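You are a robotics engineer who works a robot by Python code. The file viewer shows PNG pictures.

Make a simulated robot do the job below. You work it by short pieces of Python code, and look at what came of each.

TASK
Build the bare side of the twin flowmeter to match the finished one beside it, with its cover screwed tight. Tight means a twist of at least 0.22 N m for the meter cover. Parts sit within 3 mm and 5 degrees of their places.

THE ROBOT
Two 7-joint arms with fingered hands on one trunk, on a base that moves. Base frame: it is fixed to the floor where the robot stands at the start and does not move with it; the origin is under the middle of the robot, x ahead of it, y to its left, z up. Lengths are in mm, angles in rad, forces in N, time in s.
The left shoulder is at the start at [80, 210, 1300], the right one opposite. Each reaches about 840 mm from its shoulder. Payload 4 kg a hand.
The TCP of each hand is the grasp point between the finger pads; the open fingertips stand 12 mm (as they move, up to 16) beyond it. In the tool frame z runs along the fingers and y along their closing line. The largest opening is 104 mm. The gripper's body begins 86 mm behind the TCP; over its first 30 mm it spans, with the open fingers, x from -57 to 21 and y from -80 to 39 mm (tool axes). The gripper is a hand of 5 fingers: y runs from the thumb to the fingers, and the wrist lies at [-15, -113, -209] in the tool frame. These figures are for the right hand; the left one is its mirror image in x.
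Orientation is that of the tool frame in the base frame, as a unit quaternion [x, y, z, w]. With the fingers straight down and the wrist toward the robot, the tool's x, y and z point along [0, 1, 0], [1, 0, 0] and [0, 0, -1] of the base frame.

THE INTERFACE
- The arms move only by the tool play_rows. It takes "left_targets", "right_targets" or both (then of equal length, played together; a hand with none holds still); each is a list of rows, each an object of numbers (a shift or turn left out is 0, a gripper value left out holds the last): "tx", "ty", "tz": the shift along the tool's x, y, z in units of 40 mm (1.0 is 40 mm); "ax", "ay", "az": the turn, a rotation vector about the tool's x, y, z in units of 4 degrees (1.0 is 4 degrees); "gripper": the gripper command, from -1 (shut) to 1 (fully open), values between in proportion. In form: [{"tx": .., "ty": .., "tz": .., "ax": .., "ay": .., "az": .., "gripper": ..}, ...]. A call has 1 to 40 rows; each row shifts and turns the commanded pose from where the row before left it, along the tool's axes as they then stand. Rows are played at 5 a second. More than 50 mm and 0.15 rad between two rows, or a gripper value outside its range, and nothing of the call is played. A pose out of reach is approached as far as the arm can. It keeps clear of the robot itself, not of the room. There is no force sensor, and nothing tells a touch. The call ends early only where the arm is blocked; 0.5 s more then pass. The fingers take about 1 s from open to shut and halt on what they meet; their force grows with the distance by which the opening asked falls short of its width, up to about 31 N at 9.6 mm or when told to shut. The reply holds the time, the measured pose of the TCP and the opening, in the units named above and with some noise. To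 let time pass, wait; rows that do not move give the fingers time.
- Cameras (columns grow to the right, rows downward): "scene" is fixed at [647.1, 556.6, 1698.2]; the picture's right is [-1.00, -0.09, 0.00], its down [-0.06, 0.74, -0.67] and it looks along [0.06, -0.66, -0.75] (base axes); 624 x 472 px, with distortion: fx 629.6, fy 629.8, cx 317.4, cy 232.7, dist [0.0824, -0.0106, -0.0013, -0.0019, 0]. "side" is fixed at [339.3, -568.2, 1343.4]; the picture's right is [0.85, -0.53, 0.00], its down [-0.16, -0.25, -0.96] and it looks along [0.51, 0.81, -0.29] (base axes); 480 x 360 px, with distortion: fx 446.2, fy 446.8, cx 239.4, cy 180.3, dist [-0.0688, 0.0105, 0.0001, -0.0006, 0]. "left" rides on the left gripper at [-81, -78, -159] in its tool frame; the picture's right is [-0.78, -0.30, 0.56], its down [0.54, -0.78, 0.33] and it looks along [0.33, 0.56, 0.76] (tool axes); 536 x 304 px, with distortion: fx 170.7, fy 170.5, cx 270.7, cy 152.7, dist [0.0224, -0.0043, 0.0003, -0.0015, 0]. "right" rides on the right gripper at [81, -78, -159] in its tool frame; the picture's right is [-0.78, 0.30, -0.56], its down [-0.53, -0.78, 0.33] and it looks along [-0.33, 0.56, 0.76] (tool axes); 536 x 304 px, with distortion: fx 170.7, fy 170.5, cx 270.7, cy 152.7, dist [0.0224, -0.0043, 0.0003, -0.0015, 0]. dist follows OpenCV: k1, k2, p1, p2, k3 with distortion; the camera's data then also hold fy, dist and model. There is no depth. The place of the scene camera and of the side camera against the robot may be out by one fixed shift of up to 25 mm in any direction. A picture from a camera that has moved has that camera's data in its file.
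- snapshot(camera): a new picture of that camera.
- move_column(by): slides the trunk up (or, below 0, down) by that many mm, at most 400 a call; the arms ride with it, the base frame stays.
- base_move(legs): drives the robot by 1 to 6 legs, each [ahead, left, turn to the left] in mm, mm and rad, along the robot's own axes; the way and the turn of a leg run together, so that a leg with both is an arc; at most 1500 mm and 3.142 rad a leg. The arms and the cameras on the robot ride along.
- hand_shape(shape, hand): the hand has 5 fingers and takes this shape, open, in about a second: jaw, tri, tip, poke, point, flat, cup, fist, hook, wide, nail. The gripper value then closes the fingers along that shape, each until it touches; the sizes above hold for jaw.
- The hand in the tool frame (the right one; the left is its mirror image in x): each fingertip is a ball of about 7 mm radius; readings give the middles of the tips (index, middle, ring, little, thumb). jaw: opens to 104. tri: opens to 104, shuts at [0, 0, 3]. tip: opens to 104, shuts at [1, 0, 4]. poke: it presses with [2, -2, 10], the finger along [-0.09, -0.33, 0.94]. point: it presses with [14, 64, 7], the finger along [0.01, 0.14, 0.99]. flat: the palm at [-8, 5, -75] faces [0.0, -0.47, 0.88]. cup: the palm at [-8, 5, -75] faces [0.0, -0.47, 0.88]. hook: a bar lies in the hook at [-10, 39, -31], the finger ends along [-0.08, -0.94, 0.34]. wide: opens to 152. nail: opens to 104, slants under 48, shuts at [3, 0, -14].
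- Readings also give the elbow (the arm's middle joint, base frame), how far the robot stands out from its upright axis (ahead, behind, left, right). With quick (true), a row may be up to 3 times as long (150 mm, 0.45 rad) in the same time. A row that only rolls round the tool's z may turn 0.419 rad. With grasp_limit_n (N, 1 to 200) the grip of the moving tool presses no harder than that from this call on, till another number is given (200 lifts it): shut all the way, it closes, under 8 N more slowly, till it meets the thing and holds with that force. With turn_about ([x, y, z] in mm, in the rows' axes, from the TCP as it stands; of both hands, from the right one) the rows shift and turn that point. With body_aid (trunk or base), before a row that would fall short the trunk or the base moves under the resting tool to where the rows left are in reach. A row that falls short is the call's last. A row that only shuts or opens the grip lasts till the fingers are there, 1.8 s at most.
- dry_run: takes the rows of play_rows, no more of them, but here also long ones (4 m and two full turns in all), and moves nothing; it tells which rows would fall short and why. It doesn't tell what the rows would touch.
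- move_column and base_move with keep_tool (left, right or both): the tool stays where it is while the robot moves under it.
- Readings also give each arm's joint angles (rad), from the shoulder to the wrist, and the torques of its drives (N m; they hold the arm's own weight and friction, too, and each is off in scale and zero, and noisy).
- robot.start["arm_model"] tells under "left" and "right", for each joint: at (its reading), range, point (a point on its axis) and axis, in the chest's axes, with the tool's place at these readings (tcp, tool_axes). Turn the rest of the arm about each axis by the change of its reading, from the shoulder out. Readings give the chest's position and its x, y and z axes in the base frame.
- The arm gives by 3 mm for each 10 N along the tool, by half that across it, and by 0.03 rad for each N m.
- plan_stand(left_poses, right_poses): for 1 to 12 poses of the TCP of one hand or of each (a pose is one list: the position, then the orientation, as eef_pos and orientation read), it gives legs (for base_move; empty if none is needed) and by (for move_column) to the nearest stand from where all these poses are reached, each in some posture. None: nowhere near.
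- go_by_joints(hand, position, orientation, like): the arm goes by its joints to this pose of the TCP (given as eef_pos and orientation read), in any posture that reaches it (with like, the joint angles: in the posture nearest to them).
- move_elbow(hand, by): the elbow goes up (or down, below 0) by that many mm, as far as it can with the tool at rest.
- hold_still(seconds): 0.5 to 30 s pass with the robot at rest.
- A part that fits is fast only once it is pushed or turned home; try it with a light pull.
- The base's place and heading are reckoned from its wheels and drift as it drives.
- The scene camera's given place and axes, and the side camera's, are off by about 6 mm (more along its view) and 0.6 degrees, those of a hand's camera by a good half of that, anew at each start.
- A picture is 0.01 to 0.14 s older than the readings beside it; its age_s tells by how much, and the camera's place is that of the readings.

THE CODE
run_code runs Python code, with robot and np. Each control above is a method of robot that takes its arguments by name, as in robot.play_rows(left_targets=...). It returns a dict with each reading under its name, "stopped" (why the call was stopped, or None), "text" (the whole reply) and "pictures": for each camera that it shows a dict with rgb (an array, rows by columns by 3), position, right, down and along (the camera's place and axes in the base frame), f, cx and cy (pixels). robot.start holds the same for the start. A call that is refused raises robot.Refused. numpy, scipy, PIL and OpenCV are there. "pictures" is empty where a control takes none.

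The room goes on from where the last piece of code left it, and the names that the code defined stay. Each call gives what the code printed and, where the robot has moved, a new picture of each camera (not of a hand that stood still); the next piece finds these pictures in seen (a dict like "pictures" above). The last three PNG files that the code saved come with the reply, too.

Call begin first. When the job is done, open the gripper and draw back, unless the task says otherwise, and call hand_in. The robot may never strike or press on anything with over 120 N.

Request:
begin()

```text
The code runs in /workdir/runs/start0.
t: 0.0
left_eef_pos: [527.3, 271.3, 1228.1]
left_orientation: [0.707, 0.707, -0.001, 0.0]
left_width: 103.8
left_shape: jaw
left_fingertips: [[-6.6, 57.4, 2.9], [10.7, 58.8, 3.8], [27.8, 60.0, 0.1], [42.7, 56.5, -18.7], [0.3, -58.7, 1.6]]
left_joint angles: [0.883, 1.408, -0.857, 1.702, 1.052, -1.759, 0.527]
left_joint torques: [-1.41, 6.93, 7.09, 0.09, -0.29, 0.81, -0.09]
left_elbow: [256.9, 448.2, 1236.9]
right_eef_pos: [470.5, -149.6, 1240.4]
right_orientation: [0.707, 0.707, -0.001, -0.001]
right_width: 103.9
right_shape: jaw
right_fingertips: [[5.9, 58.3, 3.2], [-11.4, 59.3, 3.1], [-28.2, 59.0, 0.0], [-42.8, 57.1, -18.8], [-0.1, -59.6, 2.3]]
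right_joint angles: [-0.794, 1.34, 0.693, 1.904, -1.012, -2.014, -0.63]
right_joint torques: [0.37, 9.48, -2.66, 0.35, 0.41, 0.48, -0.03]
right_elbow: [274.5, 6.4, 1217.1]
trunk travel left (down, up): [-675.0, 165.0]
robot x, y, heading: [3.8, -0.1, 0.004]
stands out: [603.0, 270.0, 525.0, 300.0]
chest position: [4.1, 2.2, 1300.2]
chest axes: [[1.0, 0.0, -0.0027], [0.0, 1.0, -0.0012], [0.0027, 0.0012, 1.0]]
at 0 s; pictures: scene, right, left, side
```

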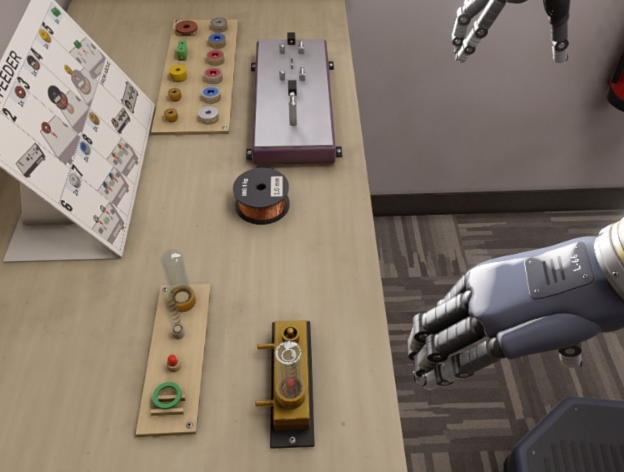

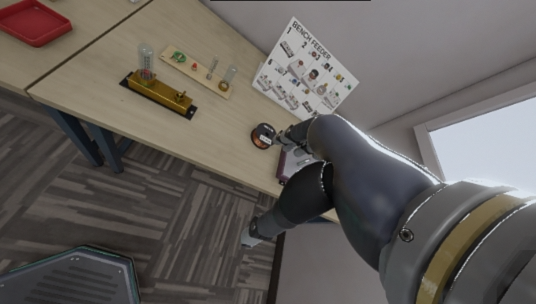

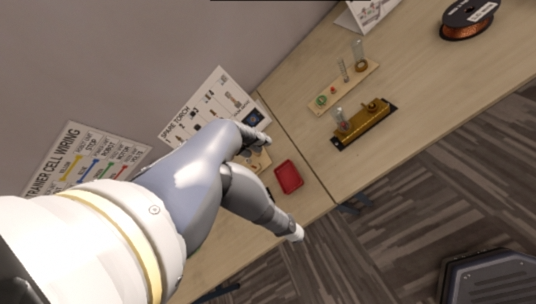

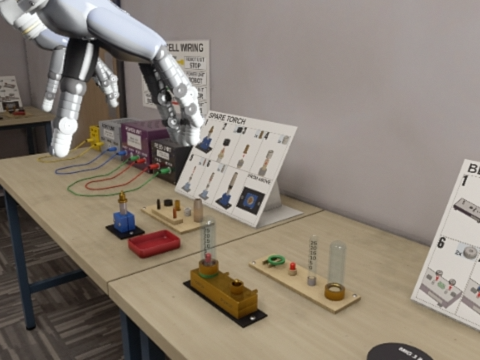

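```python
import os, json
from PIL import Image
import cv2
print(os.getcwd())
s=robot.start
print(s.keys())
for k,v in s['pictures'].items():
    print(k,{a:(b if a!='rgb' else b.shape) for a,b in v.items()})
print(s['arm_model'])
def crop(p,box,sc,name):
    im=Image.fromarray(p['rgb'] if isinstance(p,dict) else p).crop(box)
    im=im.resize((int(im.width*sc),int(im.height*sc)),Image.LANCZOS); im.save(name); return im
crop(s['pictures']['scene'],(120,235,340,460),4.5,'a.png')
crop(s['pictures']['side'],(170,205,380,335),5,'b.png')
```

```text
/workdir/runs/start0
dict_keys(['stopped', 'text', 't', 'left_eef_pos', 'left_orientation', 'left_width', 'left_shape', 'left_fingertips', 'left_joint angles', 'left_joint torques', 'left_elbow', 'right_eef_pos', 'right_orientation', 'right_width', 'right_shape', 'right_fingertips', 'right_joint angles', 'right_joint torques', 'right_elbow', 'trunk travel left (down, up)', 'robot x, y, heading', 'stands out', 'chest position', 'chest axes', 'pictures', 'arm_model'])
scene {'position': array([ 647.1,  556.6, 1698.2]), 'right': array([-0.9963, -0.0865,  0.    ]), 'down': array([-0.0645,  0.7428, -0.6664]), 'along': array([ 0.0576, -0.6639, -0.7456]), 'f': 629.6, 'cx': 317.4, 'cy': 232.7, 'fy': 629.8, 'dist': array([ 0.0824, -0.0106, -0.0013, -0.0019,  0.    ]), 'model': 'radial', 'age_s': 0.092, 'rgb': (472, 624, 3)}
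right {'position': array([ 391.5,  -67.3, 1400.5]), 'right': array([ 0.2989, -0.7758,  0.5557]), 'down': array([-0.776 , -0.5364, -0.3317]), 'along': array([ 0.5554, -0.3321, -0.7623]), 'f': 170.7, 'cx': 270.7, 'cy': 152.7, 'fy': 170.5, 'dist': array([ 0.0224, -0.0043,  0.0003, -0.0015,  0.    ]), 'model': 'radial', 'age_s': 0.034, 'rgb': (304, 536, 3)}
left {'position': array([ 450. ,  191. , 1385.6]), 'right': array([-0.2991, -0.7761, -0.5552]), 'down': array([-0.776 ,  0.5365, -0.3318]), 'along': array([ 0.5554,  0.3316, -0.7627]), 'f': 170.7, 'cx': 270.7, 'cy': 152.7, 'fy': 170.5, 'dist': array([ 0.0224, -0.0043,  0.0003, -0.0015,  0.    ]), 'model': 'radial', 'age_s': 0.052, 'rgb': (304, 536, 3)}
side {'position': array([ 339.3, -568.2, 1343.4]), 'right': array([ 0.846 , -0.5332,  0.    ]), 'down': array([-0.1556, -0.2469, -0.9565]), 'along': array([ 0.51  ,  0.8091, -0.2919]), 'f': 446.2, 'cx': 239.4, 'cy': 180.3, 'fy': 446.8, 'dist': array([-0.0688,  0.0105,  0.0001, -0.0006,  0.    ]), 'model': 'radial', 'age_s': 0.068, 'rgb': (360, 480, 3)}
{'left': {'at': [0.88296, 1.40935, -0.85713, 1.70135, 1.05296, -1.75859, 0.52726], 'range': [[-1.8675, 1.8675], [-1.15192, 2.16421], [-2.56563, 2.56563], [0.03491, 2.56563], [-2.86234, 2.86234], [-2.00713, 2.00713], [-3.00197, 3.00197]], 'point': [[76.3, 208.4, 70.6], [76.5, 208.4, 0.6], [132.9, 277.1, -13.7], [251.6, 445.2, -59.9], [291.5, 383.6, 5.2], [406.1, 282.6, 140.3], [448.5, 282.6, 84.6]], 'axis': [[-0.0027, -0.0012, 1.0], [0.7726, -0.6349, 0.0013], [-0.6271, -0.7627, 0.1582], [0.4305, -0.5086, -0.7456], [-0.562, 0.4953, -0.6624], [-0.4005, -0.8637, -0.306], [-0.606, -0.0008, 0.7955]], 'slides': [False, False, False, False, False, False, False], 'tcp': [520.7, 267.8, -68.3], 'tool_axes': [[0.0004, 1.0, 0.0013], [1.0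, -0.0004, 0.0053], [0.0053, 0.0013, -1.0]]}, 'right': {'at': [-0.795, 1.34094, 0.69255, 1.90468, -1.01194, -2.01498, -0.62989], 'range': [[-1.8675, 1.8675], [-1.15192, 2.16421], [-2.56563, 2.56563], [0.03491, 2.56563], [-2.86234, 2.86234], [-2.00713, 2.00713], [-3.00197, 3.00197]], 'point': [[76.3, -211.6, 70.1], [76.5, -211.6, 0.1], [137.9, -149.0, -20.2], [269.7, 3.5, -82.5], [283.9, -58.7, -8.0], [349.4, -167.4, 151.7], [391.7, -167.3, 96.0]], 'axis': [[0.0027, 0.0012, -1.0], [0.7138, -0.7003, 0.0011], [0.6825, 0.6953, -0.2251], [0.4492, -0.642, -0.6213], [0.321, -0.533, 0.7828], [-0.4688, -0.8077, -0.3577], [0.6052, 0.0013, -0.7961]], 'slides': [False, False, False, False, False, False, False], 'tcp': [463.7, -152.1, -57.0], 'tool_axes': [[-0.0002, 1.0, 0.0015], [1.0, 0.0002, 0.0042], [0.0042, 0.0015, -1.0]]}}
at 0 s; pictures: a.png, b.png
```

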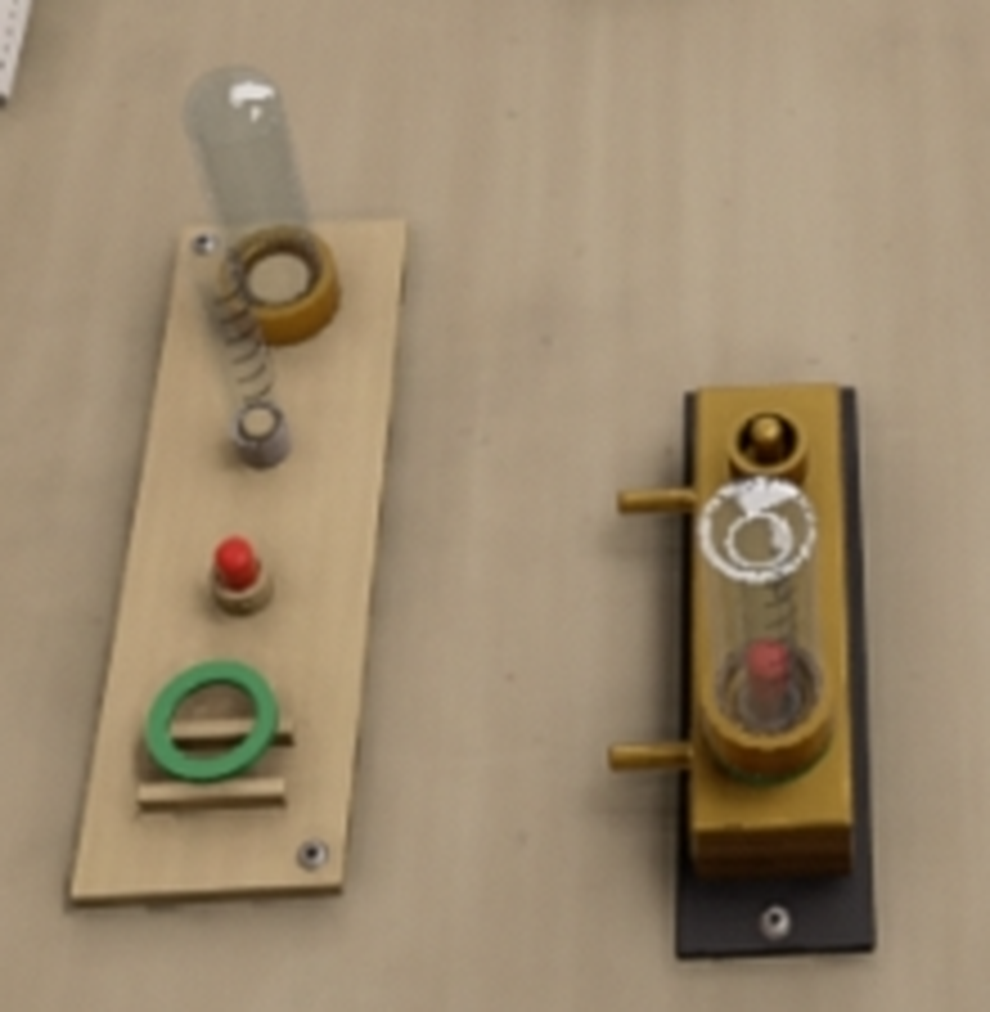

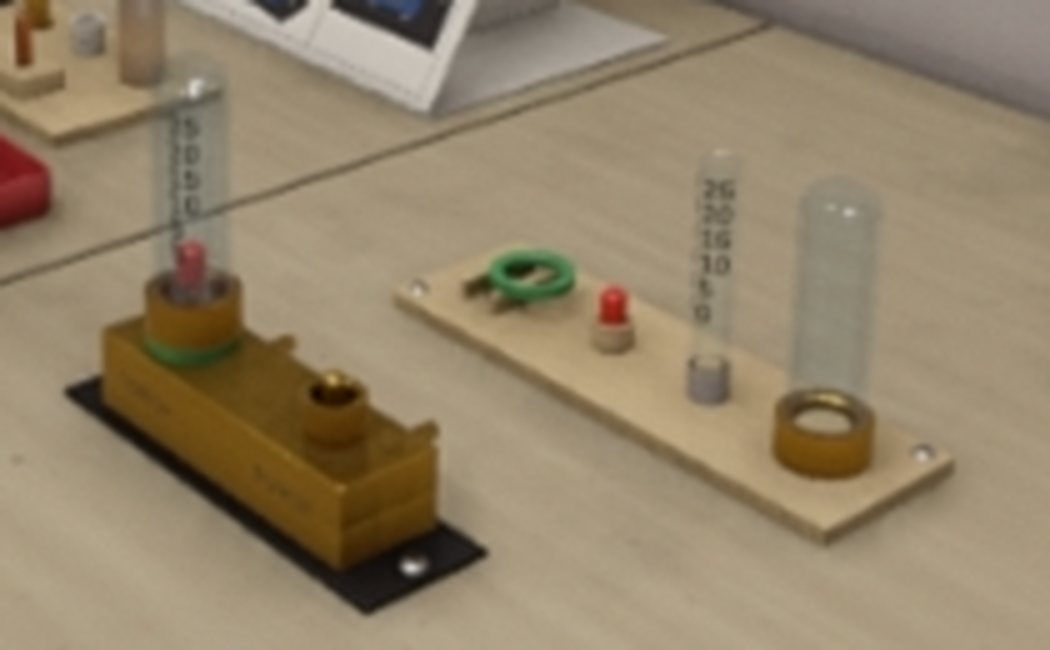

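```python
from scipy.spatial.transform import Rotation as Rot
np.set_printoptions(precision=2,suppress=True,linewidth=160)
def K(p): return np.array([[p['f'],0,p['cx']],[0,p['fy'],p['cy']],[0,0,1.]])
def Rc(p):
    M=np.array([p['right'],p['down'],p['along']],float)
    u,_,vt=np.linalg.svd(M); return u@vt
def ray(p,uv):
    n=cv2.undistortPoints(np.array([[uv]],float),K(p),np.array(p['dist'],float))[0,0]
    d=Rc(p).T@np.array([n[0],n[1],1]); return np.array(p['position'],float),d/np.linalg.norm(d)
def proj(p,X):
    X=np.atleast_2d(np.array(X,float)); Xc=(X-p['position'])@Rc(p).T
    return cv2.projectPoints(Xc,np.zeros(3),np.zeros(3),K(p),np.array(p['dist'],float))[0][:,0].squeeze()
def tri(obs):
    A=np.zeros((3,3));b=np.zeros(3);rs=[ray(p,uv) for p,uv in obs]
    for o,d in rs:
        M=np.eye(3)-np.outer(d,d);A+=M;b+=M@o
    X=np.linalg.solve(A,b)
    return X,[round(float(np.linalg.norm(np.cross(X-o,d))),1) for o,d in rs]
def onz(p,uv,z):
    o,d=ray(p,uv); return o+d*(z-o[2])/d[2]
P0=s['pictures']
sc=lambda x,y:(120+x/4.5-.5,235+y/4.5-.5)
sd=lambda x,y:(170+x/5-.5,205+y/5-.5)
pts={'spigot':(sc(767,430),sd(336,378)),'floattop':(sc(235,545),sd(614,290)),'ring':(sc(212,718),sd(532,272)),
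'screwA':(sc(204,243),sd(924,453)),'screwB':(sc(312,853),sd(419,288)),'covertop':(sc(235,85),sd(841,185)),'coverring':(sc(279,272),sd(824,410)),
'tubefoot':(sc(259,422),sd(708,368)),'fintop':(sc(758,520),sd(190,65)),'finfloat':(sc(768,650),sd(191,245)),
'blockcorner':(sc(839,385),sd(343,490)),'platec':(sc(856,388),sd(368,610))}
for k,(a,b) in pts.items(): print(k,*tri([(P0['scene'],a),(P0['side'],b)]))
```

```text
spigot [729.52  59.15 923.94] [0.7, 0.7]
floattop [896.21  99.57 896.98] [1.7, 1.7]
ring [892.32 152.6  883.83] [1.7, 1.7]
screwA [945.79 -36.56 870.43] [1.7, 1.7]
screwB [854.79 187.54 870.9 ] [1.6, 1.6]
covertop [909.25 -15.74 987.83] [1.5, 1.5]
coverring [910.78 -13.55 889.18] [0.8, 0.8]
tubefoot [903.53  45.04 883.18] [2.2, 2.2]
fintop [ 718.69  150.04 1020.62] [0.1, 0.1]
finfloat [717.52 148.26 944.75] [1.3, 1.3]
blockcorner [710.38  24.39 900.82] [0.3, 0.3]
platec [706.87   1.5  865.18] [0.6, 0.6]
at 0 s; pictures: none, as the robot has not moved
```

```python
for uv in [(373,195),(405,470),(348,20)]: print('edge',onz(P0['scene'],uv,862))
for uv in [(505,470),(570,398)]: print('base',onz(P0['scene'],uv,250),onz(P0['scene'],uv,350))
for uv in [(5,260),(122,258),(261,195),(250,165),(335,163)]: print('things',onz(P0['scene'],uv,862))
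q=[0.7071,0.7071,0,0]
print(robot.plan_stand(right_poses=[[730,59,900]+q,[730,59,1150]+q,[910,-14,980]+q,[892,152,884]+q,[910,-14,1150]+q]))
print(robot.plan_stand(left_poses=[[730,59,900]+q,[730,59,1150]+q,[910,-14,980]+q,[892,152,884]+q,[910,-14,1150]+q]))
crop(P0['right'],(0,0,300,304),3.3,'a.png')
crop(P0['left'],(236,0,536,304),3.3,'b.png')
crop(P0['side'],(0,100,480,360),2.4,'c.png')
```

```text
edge [ 615.75 -291.7   862.  ]
edge [559.79 221.02 862.  ]
edge [ 696.71 -908.95  862.  ]
base [269.42 -46.6  250.  ] [295.5   -4.95 350.  ]
base [  90.2  -241.57  250.  ] [ 128.65 -186.45  350.  ]
things [1229.03  -80.86  862.  ]
things [1038.37 -101.39  862.  ]
things [ 825.49 -273.42  862.  ]
things [ 859.04 -354.17  862.  ]
things [ 693.03 -374.75  862.  ]
{'stopped': None, 'text': 'legs: [[300.0, 225.0, 0.0]]\nby: 0.0', 'legs': [[300.0, 225.0, 0.0]], 'by': 0.0, 'pictures': {}}
{'stopped': None, 'text': 'legs: [[300.0, 0.0, 0.0]]\nby: 0.0', 'legs': [[300.0, 0.0, 0.0]], 'by': 0.0, 'pictures': {}}
at 0 s; pictures: scene, side, a.png, b.png, c.png
```

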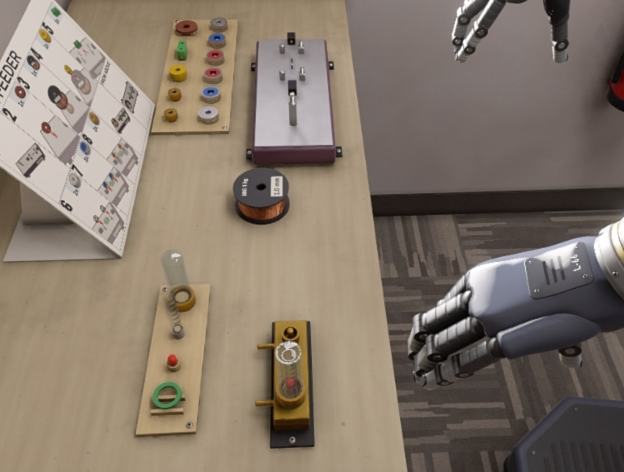

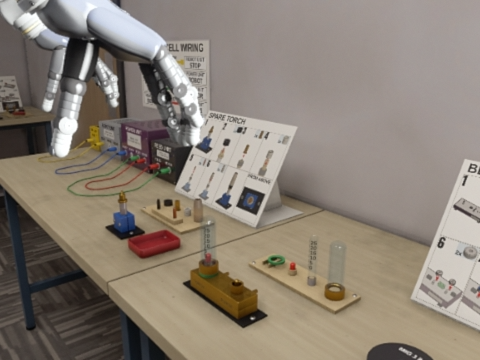

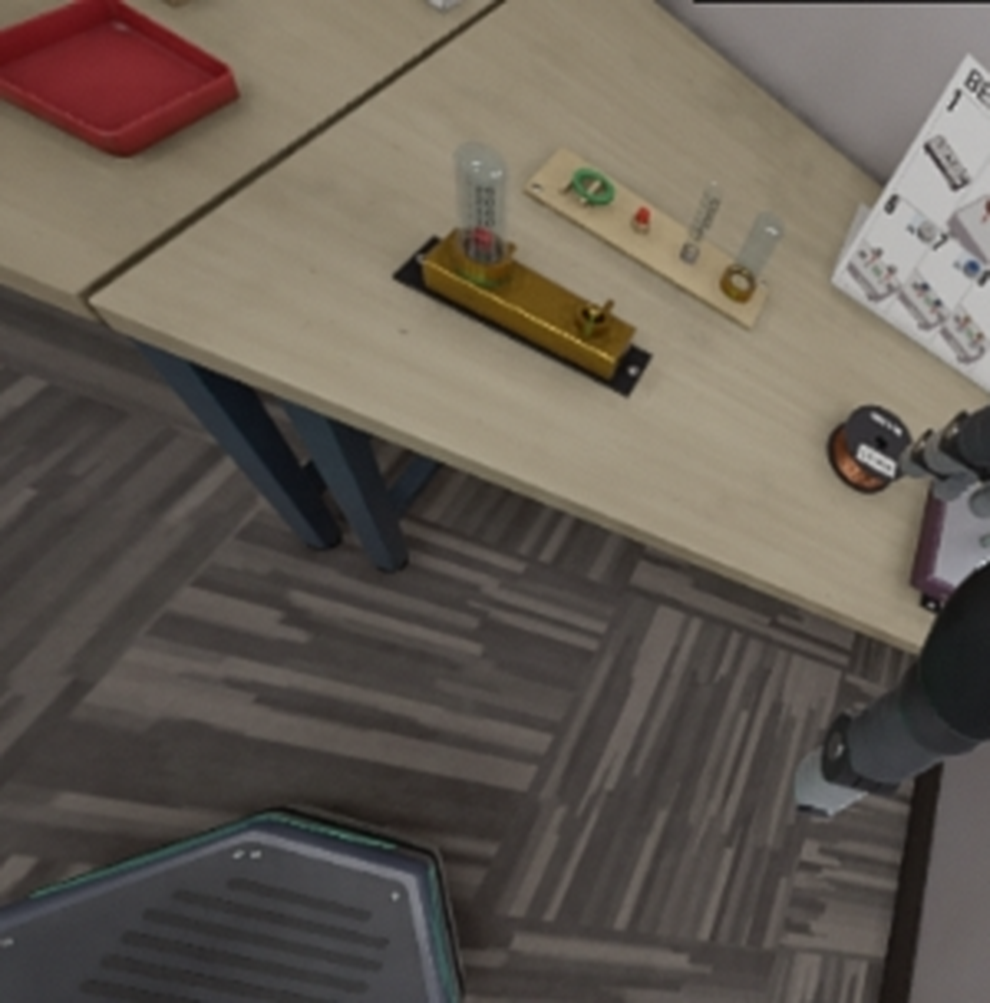

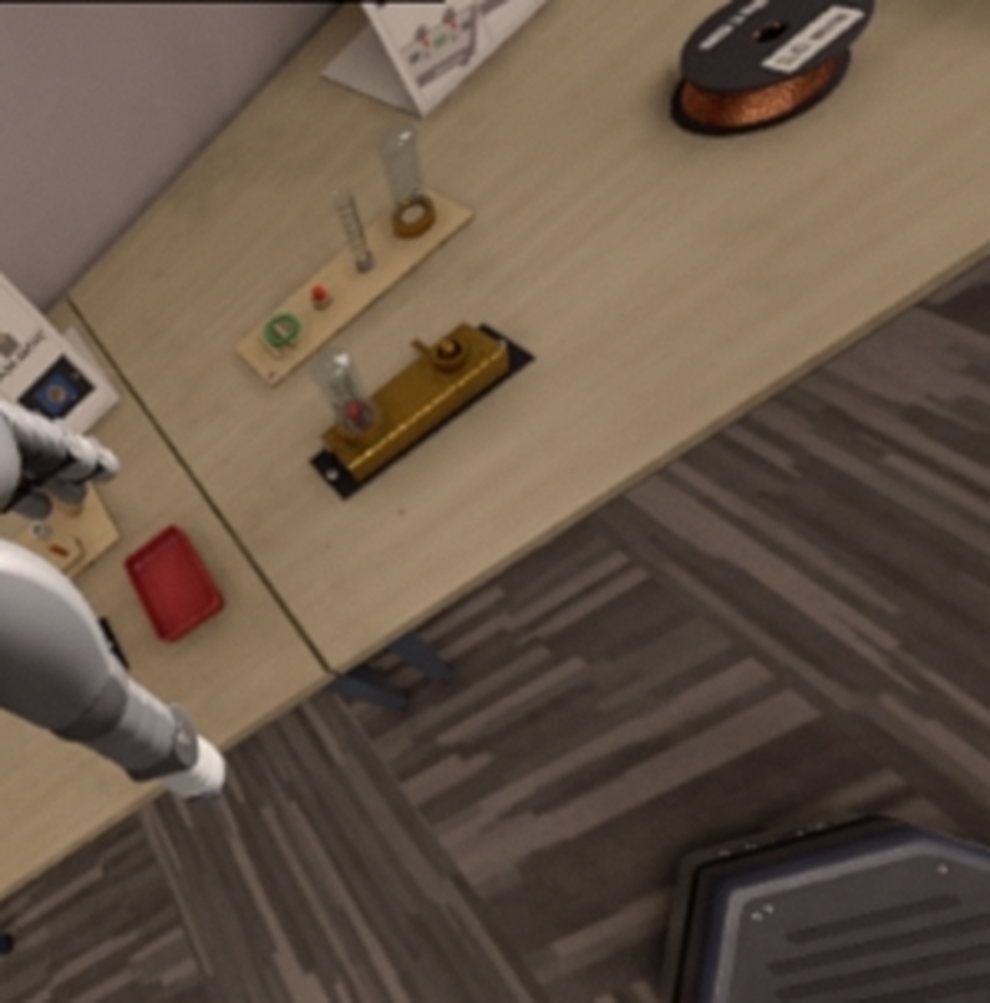

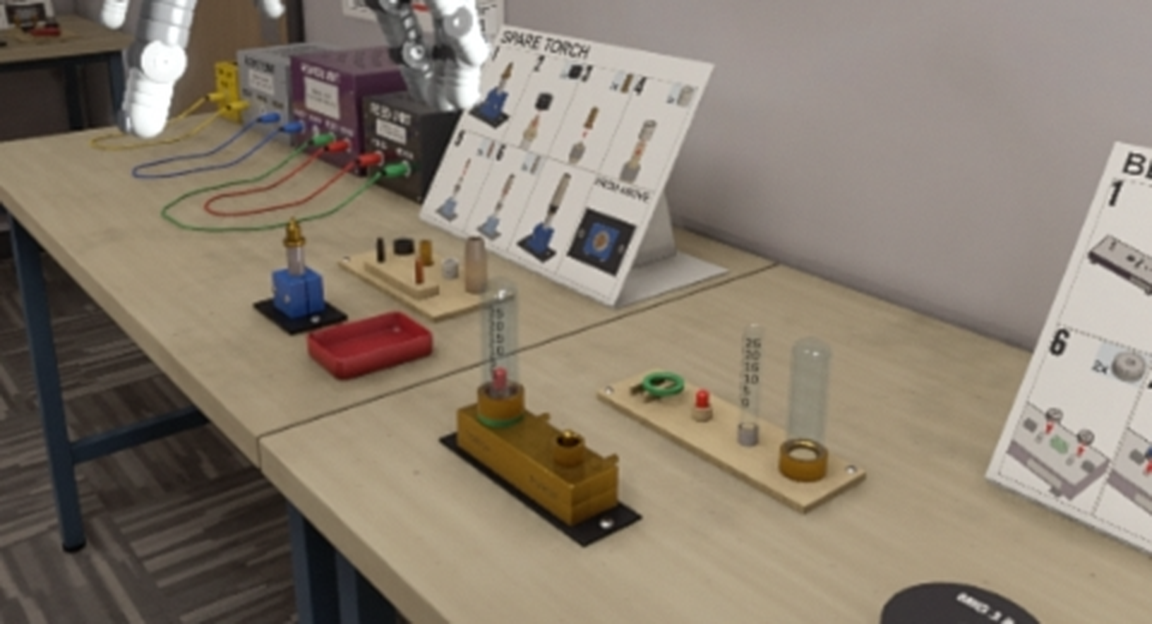

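```python
from scipy.optimize import least_squares
AM=s['arm_model']
R0=np.array([[0,1,0],[1,0,0],[0,0,-1.]]).T
def Rz(a): return Rot.from_euler('z',a,degrees=True).as_matrix()
def Rdown(yaw): return Rz(yaw)@R0
def fk(hand,q):
    m=AM[hand];R=np.eye(3);t=np.zeros(3);pts=[]
    for i in range(7):
        a=np.array(m['axis'][i]);a=a/np.linalg.norm(a);p=np.array(m['point'][i])
        pts.append(R@p+t)
        Ri=Rot.from_rotvec(a*(q[i]-m['at'][i])).as_matrix()
        t=R@(p-Ri@p)+t;R=R@Ri
    return R@np.array(m['tcp'])+t,R@np.array(m['tool_axes']).T,pts
def ik(hand,pos,R,q0):
    rg=np.array(AM[hand]['range'])
    def f(q):
        p,Rq,_=fk(hand,q)
        return np.r_[(p-pos)/100,Rot.from_matrix(Rq@R.T).as_rotvec()*2,0.003*(q-q0)]
    r=least_squares(f,np.clip(q0,rg[:,0]+.051,rg[:,1]-.051),bounds=(rg[:,0]+.05,rg[:,1]-.05),max_nfev=40)
    return r.x,np.linalg.norm(r.fun[:6])
import time
t0=time.time()
for base in [(300,100,1300),(300,200,1300),(300,200,1400),(300,100,1400)]:
    out=[]
    for sg in (1,-1):
        q=np.array(AM['right']['at']);last=None
        for y in range(0,200,15):
            q,e=ik('right',np.array([730,59,1000])-base,Rdown(sg*y),q)
            if e>0.02:break
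            last=sg*y
        out.append(last)
    ee=[round(ik('right',np.array(p)-base,Rdown(yw),np.array(AM['right']['at']))[1],3) for p,yw in [((892,152,884),0),((892,152,884),30),((910,-14,980),0),((730,59,1170),0)]]
    print(base,out,ee)
print(time.time()-t0)
```

```text
(300, 100, 1300) [195, -165] [np.float64(0.0), np.float64(0.0), np.float64(0.0), np.float64(0.0)]
(300, 200, 1300) [195, -195] [np.float64(0.0), np.float64(0.0), np.float64(0.0), np.float64(0.0)]
(300, 200, 1400) [195, -180] [np.float64(0.0), np.float64(0.0), np.float64(0.0), np.float64(0.0)]
(300, 100, 1400) [195, -165] [np.float64(0.0), np.float64(0.0), np.float64(0.0), np.float64(0.0)]
20.19332218170166
at 0 s; pictures: none, as the robot has not moved
```

```python
for uv in [(390,565),(322,540)]: print('leg',onz(P0['right'],np.array(uv)/3.3,0))
for uv in [(440,680),(400,700)]: print('legL',onz(P0['left'],np.array(uv)/3.3+[236,0],0))
for a,b in [((440,850),(680,860)),((275,808),(870,815))]:
    pass
for uv in [(440,850),(275,808),(30,895),(462,990)]: print('baseR',onz(P0['right'],np.array(uv)/3.3,250))
for uv in [(685,855),(870,815),(990,850),(665,990)]: print('baseL',onz(P0['left'],np.array(uv)/3.3+[236,0],250))
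print(tri([(P0['right'],np.array((92,298))/3.3),(P0['left'],np.array((335,670))/3.3+[236,0])]))
print(tri([(P0['right'],np.array((594,312))/3.3),(P0['left'],np.array((450,347))/3.3+[236,0])]))
print(tri([(P0['right'],np.array((592,186))/3.3),(P0['left'],np.array((281,329))/3.3+[236,0])]))
```

```text
leg [621.2  249.98   0.  ]
leg [612.42 356.65   0.  ]
legL [616.75 252.4    0.  ]
legL [612.76 341.91   0.  ]
baseR [ 270.45 -104.02  250.  ]
baseR [262.4   93.33 250.  ]
baseR [132.05 222.21 250.  ]
baseR [ 137.38 -229.94  250.  ]
baseL [287.9  106.77 250.  ]
baseL [276.12 -79.42 250.  ]
baseL [ 220.78 -140.27  250.  ]
baseL [171.42 220.62 250.  ]
(array([549.79, 280.09, 871.78]), [0.7, 0.7])
(array([725.1 ,  62.87, 923.43]), [0.7, 0.7])
(array([875.99, 152.6 , 891.5 ]), [1.1, 1.1])
at 0 s; pictures: none, as the robot has not moved
```

```python
r=robot.base_move(legs=[[0,120,0],[270,0,0]])
print(r['text'])
```

```text
t: 3.8
left_eef_pos: [803.0, 393.0, 1228.1]
left_orientation: [0.708, 0.707, -0.001, -0.001]
left_width: 103.8
left_shape: jaw
left_fingertips: [[-6.6, 57.4, 2.9], [10.7, 58.8, 3.8], [27.8, 60.0, 0.1], [42.7, 56.5, -18.7], [0.3, -58.7, 1.6]]
left_joint angles: [0.881, 1.41, -0.857, 1.702, 1.054, -1.759, 0.527]
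left_joint torques: [-0.69, 7.14, 7.47, 0.58, -0.24, 0.67, -0.06]
left_elbow: [532.0, 568.7, 1237.5]
right_eef_pos: [746.4, -27.8, 1241.1]
right_orientation: [0.708, 0.707, -0.002, -0.001]
right_width: 103.9
right_shape: jaw
right_fingertips: [[5.9, 58.3, 3.2], [-11.4, 59.3, 3.1], [-28.2, 59.0, 0.0], [-42.8, 57.1, -18.8], [-0.1, -59.6, 2.3]]
right_joint angles: [-0.794, 1.34, 0.691, 1.904, -1.014, -2.016, -0.63]
right_joint torques: [0.34, 10.01, -2.77, 0.49, 0.33, 0.36, -0.08]
right_elbow: [550.5, 129.1, 1217.5]
trunk travel left (down, up): [-675.0, 165.0]
robot x, y, heading: [275.1, 124.4, -0.006]
stands out: [604.0, 270.0, 524.0, 300.0]
chest position: [280.9, 124.9, 1298.8]
chest axes: [[1.0, -0.0015, -0.0032], [0.0015, 1.0, -0.0012], [0.0032, 0.0012, 1.0]]
at 4 s; pictures: scene, right, left, side
```

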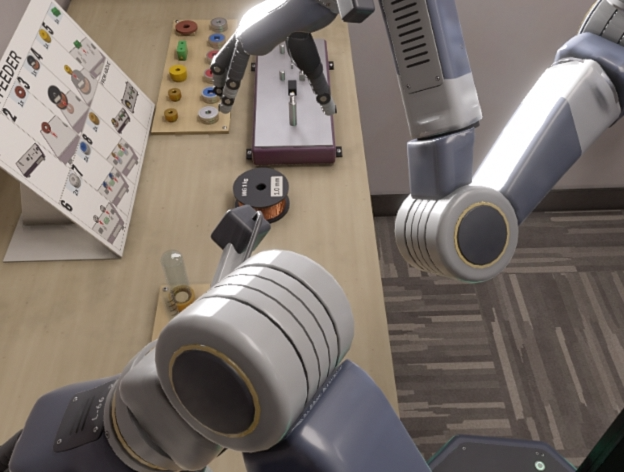

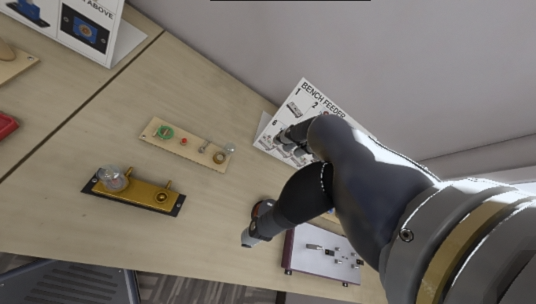

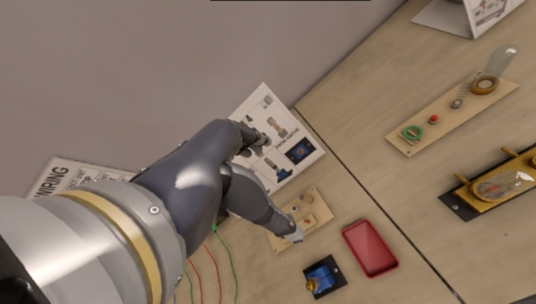

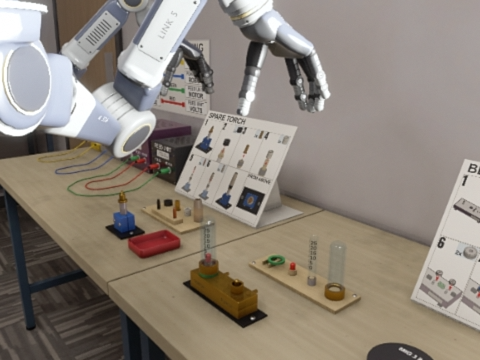

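```python
def chest(r): return np.array(r['chest position']),np.array(r['chest axes']).T
C,CR=chest(r)
rng=np.random.default_rng(0)
def sols(hand,pos,R,n=14):
    rg=np.array(AM[hand]['range']);out=[]
    for i in range(n):
        q0=rng.uniform(rg[:,0],rg[:,1])*0.8
        q,e=ik(hand,CR.T@(np.array(pos)-C),CR.T@R,q0)
        if e<0.01:
            pts=fk(hand,q)[2]
            out.append((q,CR@pts[3]+C,CR@pts[5]+C,np.min(np.minimum(q-rg[:,0],rg[:,1]-q))))
    return out
for o in sols('right',(725,62,1000),Rdown(0),24): print(*o)
```

```text
[-0.69  0.3   0.23  1.96  2.81  1.64 -2.83] [ 407.21  -39.48 1006.23] [ 611.52   47.04 1209.16] 0.05000000012145067
[ 0.28  0.43 -0.93  1.96 -0.05 -1.71  0.67] [ 462.49 -134.36 1021.38] [ 611.57   47.07 1209.18] 0.30072094900889756
[-1.54  0.99  1.56  1.96  2.34  1.18  2.77] [ 345.06  164.12 1133.64] [ 611.52   47.05 1209.16] 0.23537703868579962
[-1.53  1.2   1.7   1.96 -0.87 -1.02 -0.54] [ 350.15  194.76 1193.57] [ 611.58   47.04 1209.2 ] 0.34123365506339765
[ 0.56  0.89 -1.48  1.96 -2.81  1.64 -2.  ] [ 541.6  -227.21 1107.57] [ 611.55   47.01 1209.18] 0.05000193584318735
[ 0.51  1.44 -1.85  1.96 -2.46  1.36 -1.51] [ 608.3  -248.39 1265.18] [ 611.57   47.01 1209.19] 0.4012185715055461
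[ 0.25  1.93 -2.26  1.96 -2.25  0.97 -1.09] [ 620.8  -170.92 1416.14] [ 611.58   47.02 1209.2 ] 0.23411415013364012
[-0.39  0.29 -0.11  1.96 -0.26 -1.66  0.4 ] [ 419.75  -63.5  1005.75] [ 611.57   47.07 1209.19] 0.34325390143721557
[ 0.38  0.5  -1.07  1.96  0.01 -1.71  0.75] [ 475.92 -153.51 1030.92] [ 611.56   47.08 1209.18] 0.29923219918124255
[ 1.6  -0.96 -1.61  1.96  2.36  1.21  2.79] [ 345.13  158.76 1125.6 ] [ 611.51   47.06 1209.14] 0.19477957720254668
[-0.69  0.3   0.23  1.96  2.81  1.64 -2.83] [ 407.2   -39.46 1006.23] [ 611.53   47.03 1209.16] 0.050000952068914195
[-1.07  0.36  0.69  1.96  2.72  1.59 -2.95] [ 389.32   -1.3  1012.43] [ 611.53   47.03 1209.16] 0.05000000000002469
[ 1.61 -1.1  -1.51  1.96  2.3   1.1   2.68] [ 346.6   182.08 1164.46] [ 611.52   47.05 1209.15] 0.050000000000000266
[-0.84  0.31  0.42  1.96 -0.36 -1.62  0.27] [ 400.56  -25.69 1007.72] [ 611.57   47.07 1209.19] 0.3852137851488606
[ 0.45  0.57 -1.18  1.96  0.08 -1.7   0.83] [ 489.61 -171.63 1042.73] [ 611.56   47.08 1209.18] 0.3030960153887461
[ 1.61 -1.1  -1.51  1.96 -0.84 -1.1  -0.46] [ 346.68  182.08 1164.46] [ 611.58   47.04 1209.19] 0.05000000000013172
[-1.07  0.36  0.69  1.96  2.72  1.59 -2.95] [ 389.32   -1.3  1012.43] [ 611.53   47.03 1209.16] 0.0500003767840318
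[-0.42  0.29 -0.07  1.96 -0.27 -1.66  0.39] [ 418.24  -60.68 1005.67] [ 611.57   47.07 1209.19] 0.3459455338952597
[-1.27  0.44  0.94  1.96 -0.5  -1.54  0.09] [ 376.58   29.73 1022.4 ] [ 611.57   47.06 1209.18] 0.46864271998443185
[-1.46  0.64  1.27  1.96 -0.63 -1.42 -0.1 ] [ 356.93   88.88 1054.87] [ 611.58   47.06 1209.19] 0.4037620569303302
at 4 s; pictures: none, as the robot has not moved
```

```python
LAST={'r':r}
def upd(r):
    LAST['r']=r
    if r.get('stopped'): print('STOPPED:',r['stopped'])
    return r
def pose(hand,r=None):
    r=r or LAST['r']
    return np.array(r[hand+'_eef_pos'],float),Rot.from_quat(r[hand+'_orientation']).as_matrix()
def yawof(R): return np.degrees(np.arctan2(R[1,1],R[0,1]))
def tilt(R): return np.degrees(np.arccos(np.clip(-R[2,2],-1,1)))
def show(hand):
    r=LAST['r'];p,R=pose(hand)
    print(hand,'pos',p,'yaw %.1f'%yawof(R),'z',np.round(R[:,2]*1000),'w',r[hand+'_width'],'q',r[hand+'_joint angles'],'elb',r[hand+'_elbow'],'t',r['t'])
CMD={}
def mkrows(p0,Ra,p1,Rb,step=25,astep=6,grip=None):
    rv=Rot.from_matrix(Rb@Ra.T).as_rotvec()
    n=int(max(1,np.ceil(np.linalg.norm(p1-p0)/step),np.ceil(np.degrees(np.linalg.norm(rv))/astep)))
    rows=[];R=Ra
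    for i in range(n):
        Rn=Rot.from_rotvec(rv*(i+1)/n).as_matrix()@Ra
        t=R.T@((p1-p0)/n)/40;a=np.degrees(Rot.from_matrix(R.T@Rn).as_rotvec())/4
        row=dict(tx=t[0],ty=t[1],tz=t[2],ax=a[0],ay=a[1],az=a[2]);row={k:float(v) for k,v in row.items()}
        if grip is not None: row['gripper']=float(grip)
        rows.append(row);R=Rn
    return rows
def play(hand,rows,**kw):
    for i in range(0,len(rows),40):
        r=upd(robot.play_rows(**{hand+'_targets':rows[i:i+40]},**kw))
        if r.get('stopped'): break
    return r
def goto(hand,p,R=None,step=25,astep=6,grip=None,dry=False,**kw):
    p0,Ra=pose(hand);R=Ra if R is None else R
    rows=mkrows(p0,Ra,np.array(p,float),R,step,astep,grip)
    if dry: return robot.dry_run(**{hand+'_targets':rows[:40]})['text']
    return play(hand,rows,**kw)
def quat(R): return [float(x) for x in Rot.from_matrix(R).as_quat()]
q,e=ik('right',CR.T@(np.array([720,-60,1170])-C),CR.T@Rdown(0),np.array([0.6,1.0,-1.3,1.96,0.4,-1.6,1.0]));print(q,e,CR@fk('right',q)[2][3]+C)
r=upd(robot.go_by_joints(hand='right',position=[720,-60,1170],orientation=quat(Rdown(0)),like=[float(x) for x in q]));print(r['text'])
print(goto('left',[600,560,1100],Rdown(0),dry=True))
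```

```text
[ 0.8   1.24 -0.96  2.11  0.92 -1.91  0.87] 4.14157618085593e-05 [ 540.28 -298.36 1189.2 ]
t: 8.0
left_eef_pos: [803.3, 391.0, 1228.0]
left_orientation: [0.708, 0.707, -0.001, -0.001]
left_width: 103.8
left_shape: jaw
left_fingertips: [[-6.6, 57.4, 2.9], [10.7, 58.8, 3.8], [27.8, 60.0, 0.1], [42.7, 56.5, -18.7], [0.3, -58.7, 1.6]]
left_joint angles: [0.883, 1.407, -0.859, 1.702, 1.052, -1.758, 0.527]
left_joint torques: [-1.19, 7.01, 6.98, 0.08, -0.27, 0.77, -0.1]
left_elbow: [530.5, 569.4, 1238.5]
right_eef_pos: [721.0, -59.9, 1168.8]
right_orientation: [0.706, 0.709, 0.0, 0.0]
right_width: 103.6
right_shape: jaw
right_fingertips: [[5.9, 58.3, 3.2], [-11.4, 59.3, 3.1], [-28.2, 59.0, 0.0], [-42.8, 57.1, -18.8], [-0.1, -59.6, 2.3]]
right_joint angles: [0.86, 1.319, -1.042, 2.115, 0.998, -1.824, 0.934]
right_joint torques: [0.77, 8.83, 4.18, 0.43, -0.54, 0.19, -0.04]
right_elbow: [530.7, -316.6, 1218.6]
trunk travel left (down, up): [-675.0, 165.0]
robot x, y, heading: [275.0, 124.5, -0.006]
stands out: [603.0, 270.0, 523.0, 514.0]
chest position: [279.7, 122.7, 1300.6]
chest axes: [[1.0, -0.0014, -0.0025], [0.0014, 1.0, -0.0002], [0.0025, 0.0002, 1.0]]
every row is in reach
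left fingertips at the last pose, as now bent (base frame): [[658.0, 555.0, 1097.0], [659.0, 572.0, 1096.0], [660.0, 589.0, 1100.0], [657.0, 604.0, 1119.0], [541.0, 561.0, 1098.0]]
at 8 s; pictures: scene, right, side
```

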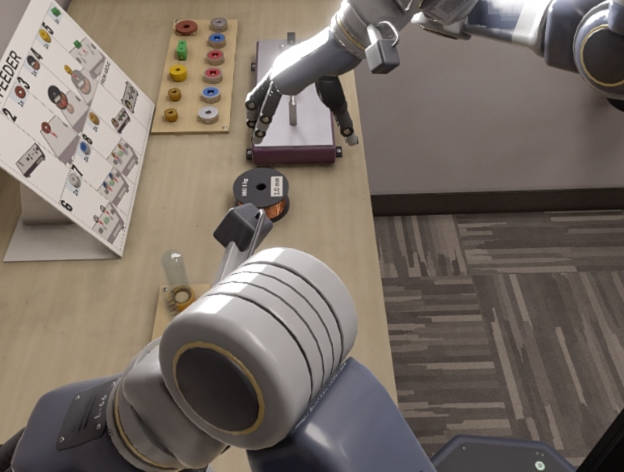

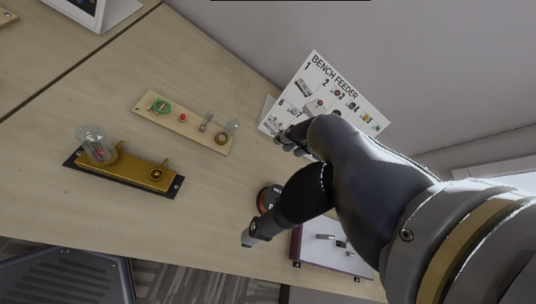

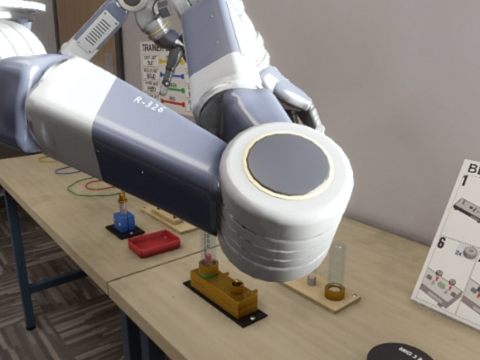

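```python
def Rp(yaw,pitch,roll=0):
    return Rz(yaw)@Rot.from_euler('x',roll,degrees=True).as_matrix()@Rot.from_euler('y',-pitch,degrees=True).as_matrix()@R0
print(Rp(0,35))
goto('left',[600,560,1100],Rdown(0),step=35,grip=-0.8);show('left')
print(goto('right',[750,-70,1020],Rp(0,35),dry=True))
goto('right',[750,-70,1020],Rp(0,35),grip=-0.8);show('right')
V={}
def snap(cam,name=None,n=1):
    ims=[]
    for i in range(n):
        rr=robot.snapshot(camera=cam);p=rr['pictures'][cam];ims.append(p['rgb'].astype(float))
    p=dict(p);p['rgb']=np.mean(ims,0).round().astype(np.uint8)
    if name: V[name]=p
    return p
rr=robot.snapshot(camera='right');print(rr.keys());print(rr['text'])
```

```text
[[ 0.    0.82  0.57]
 [ 1.    0.    0.  ]
 [ 0.    0.57 -0.82]]
left pos [ 600.9  558.  1102.2] yaw -0.2 z [    1.    -1. -1000.] w 11.0 q [1.791, 0.787, -0.859, 2.065, 1.127, -1.78, -0.22] elb [298.2, 528.5, 1082.5] t 10.3
every row is in reach
right fingertips at the last pose, as now bent (base frame): [[799.0, -65.0, 1049.0], [801.0, -82.0, 1049.0], [798.0, -99.0, 1052.0], [786.0, -114.0, 1067.0], [703.0, -70.0, 983.0]]
right pos [ 751.3  -69.  1019.7] yaw -0.3 z [ 577.   -4. -817.] w 10.3 q [1.578, 0.785, -2.178, 2.143, -0.497, -0.867, 1.23] elb [337.0, -307.0, 1093.6] t 12.2
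dict_keys(['stopped', 'text', 'taken', 'pictures'])
taken
at 12 s; pictures: scene, right, left, side
```

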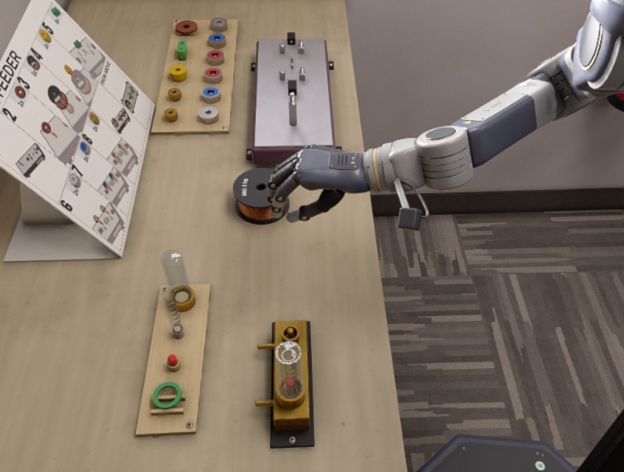

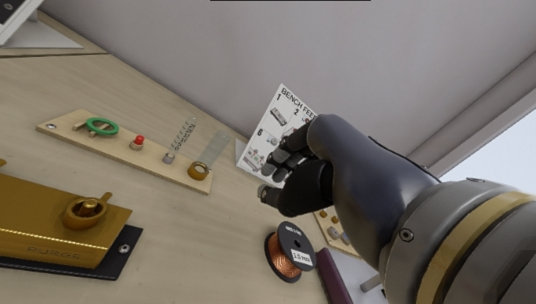

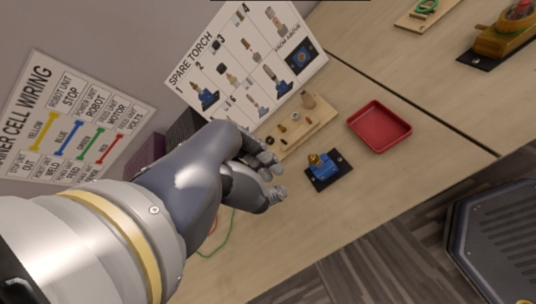

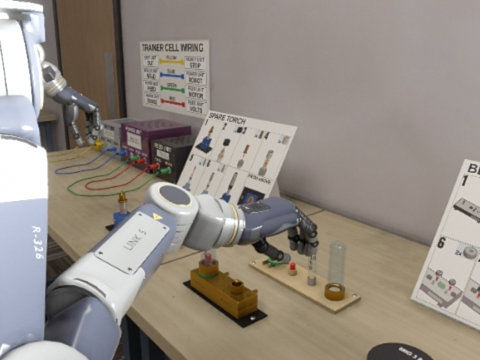

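```python
def vcam(p,X,half=40,px=900):
    X=np.array(X,float);o=np.array(p['position'],float);a=X-o;d=np.linalg.norm(a);a/=d
    rt=np.cross(a,[0,0,1.]);rt/=np.linalg.norm(rt);dn=np.cross(a,rt)
    return dict(position=o,right=rt,down=dn,along=a,f=px/2*d/half,fy=px/2*d/half,cx=px/2,cy=px/2,dist=np.zeros(5),px=px)
def view(p,X,half=40,px=900,gain=1.0):
    v=vcam(p,X,half,px);g=np.mgrid[0:px,0:px].astype(float)
    D=v['along']+((g[1]-px/2)/v['f'])[...,None]*v['right']+((g[0]-px/2)/v['f'])[...,None]*v['down']
    Dc=D@Rc(p).T;x=Dc[...,0]/Dc[...,2];y=Dc[...,1]/Dc[...,2];k1,k2,p1,p2,k3=p['dist'];r2=x*x+y*y;k=1+k1*r2+k2*r2*r2
    u=(x*k+2*p1*x*y+p2*(r2+2*x*x))*p['f']+p['cx'];w=(y*k+p1*(r2+2*y*y)+2*p2*x*y)*p['fy']+p['cy']
    im=cv2.remap(p['rgb'],u.astype(np.float32),w.astype(np.float32),cv2.INTER_CUBIC)
    v['rgb']=np.clip(im.astype(float)*gain,0,255).astype(np.uint8);return v
def save(vs,name):
    if isinstance(vs,dict): vs=[vs]
    Image.fromarray(np.hstack([v['rgb'] if isinstance(v,dict) else v for v in vs])).save(name)
snap('right','r1',3)
goto('right',[735,-55,930],Rp(0,35));show('right')
snap('right','r2',3)
save([view(V['r1'],[725,62,915],35,700,1.5),view(V['r2'],[725,62,915],35,700,1.5)],'a.png')
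save(view(V['r2'],[885,70,925],130,1200,1.3),'b.png')
```

```text
right pos [734.3 -54.6 929.3] yaw 0.2 z [ 568.    2. -823.] w 9.0 q [1.562, 0.771, -2.435, 1.923, -0.878, -0.857, 1.634] elb [341.5, -307.9, 1095.1] t 13.6
at 14 s; pictures: scene, right, side, a.png, b.png
```

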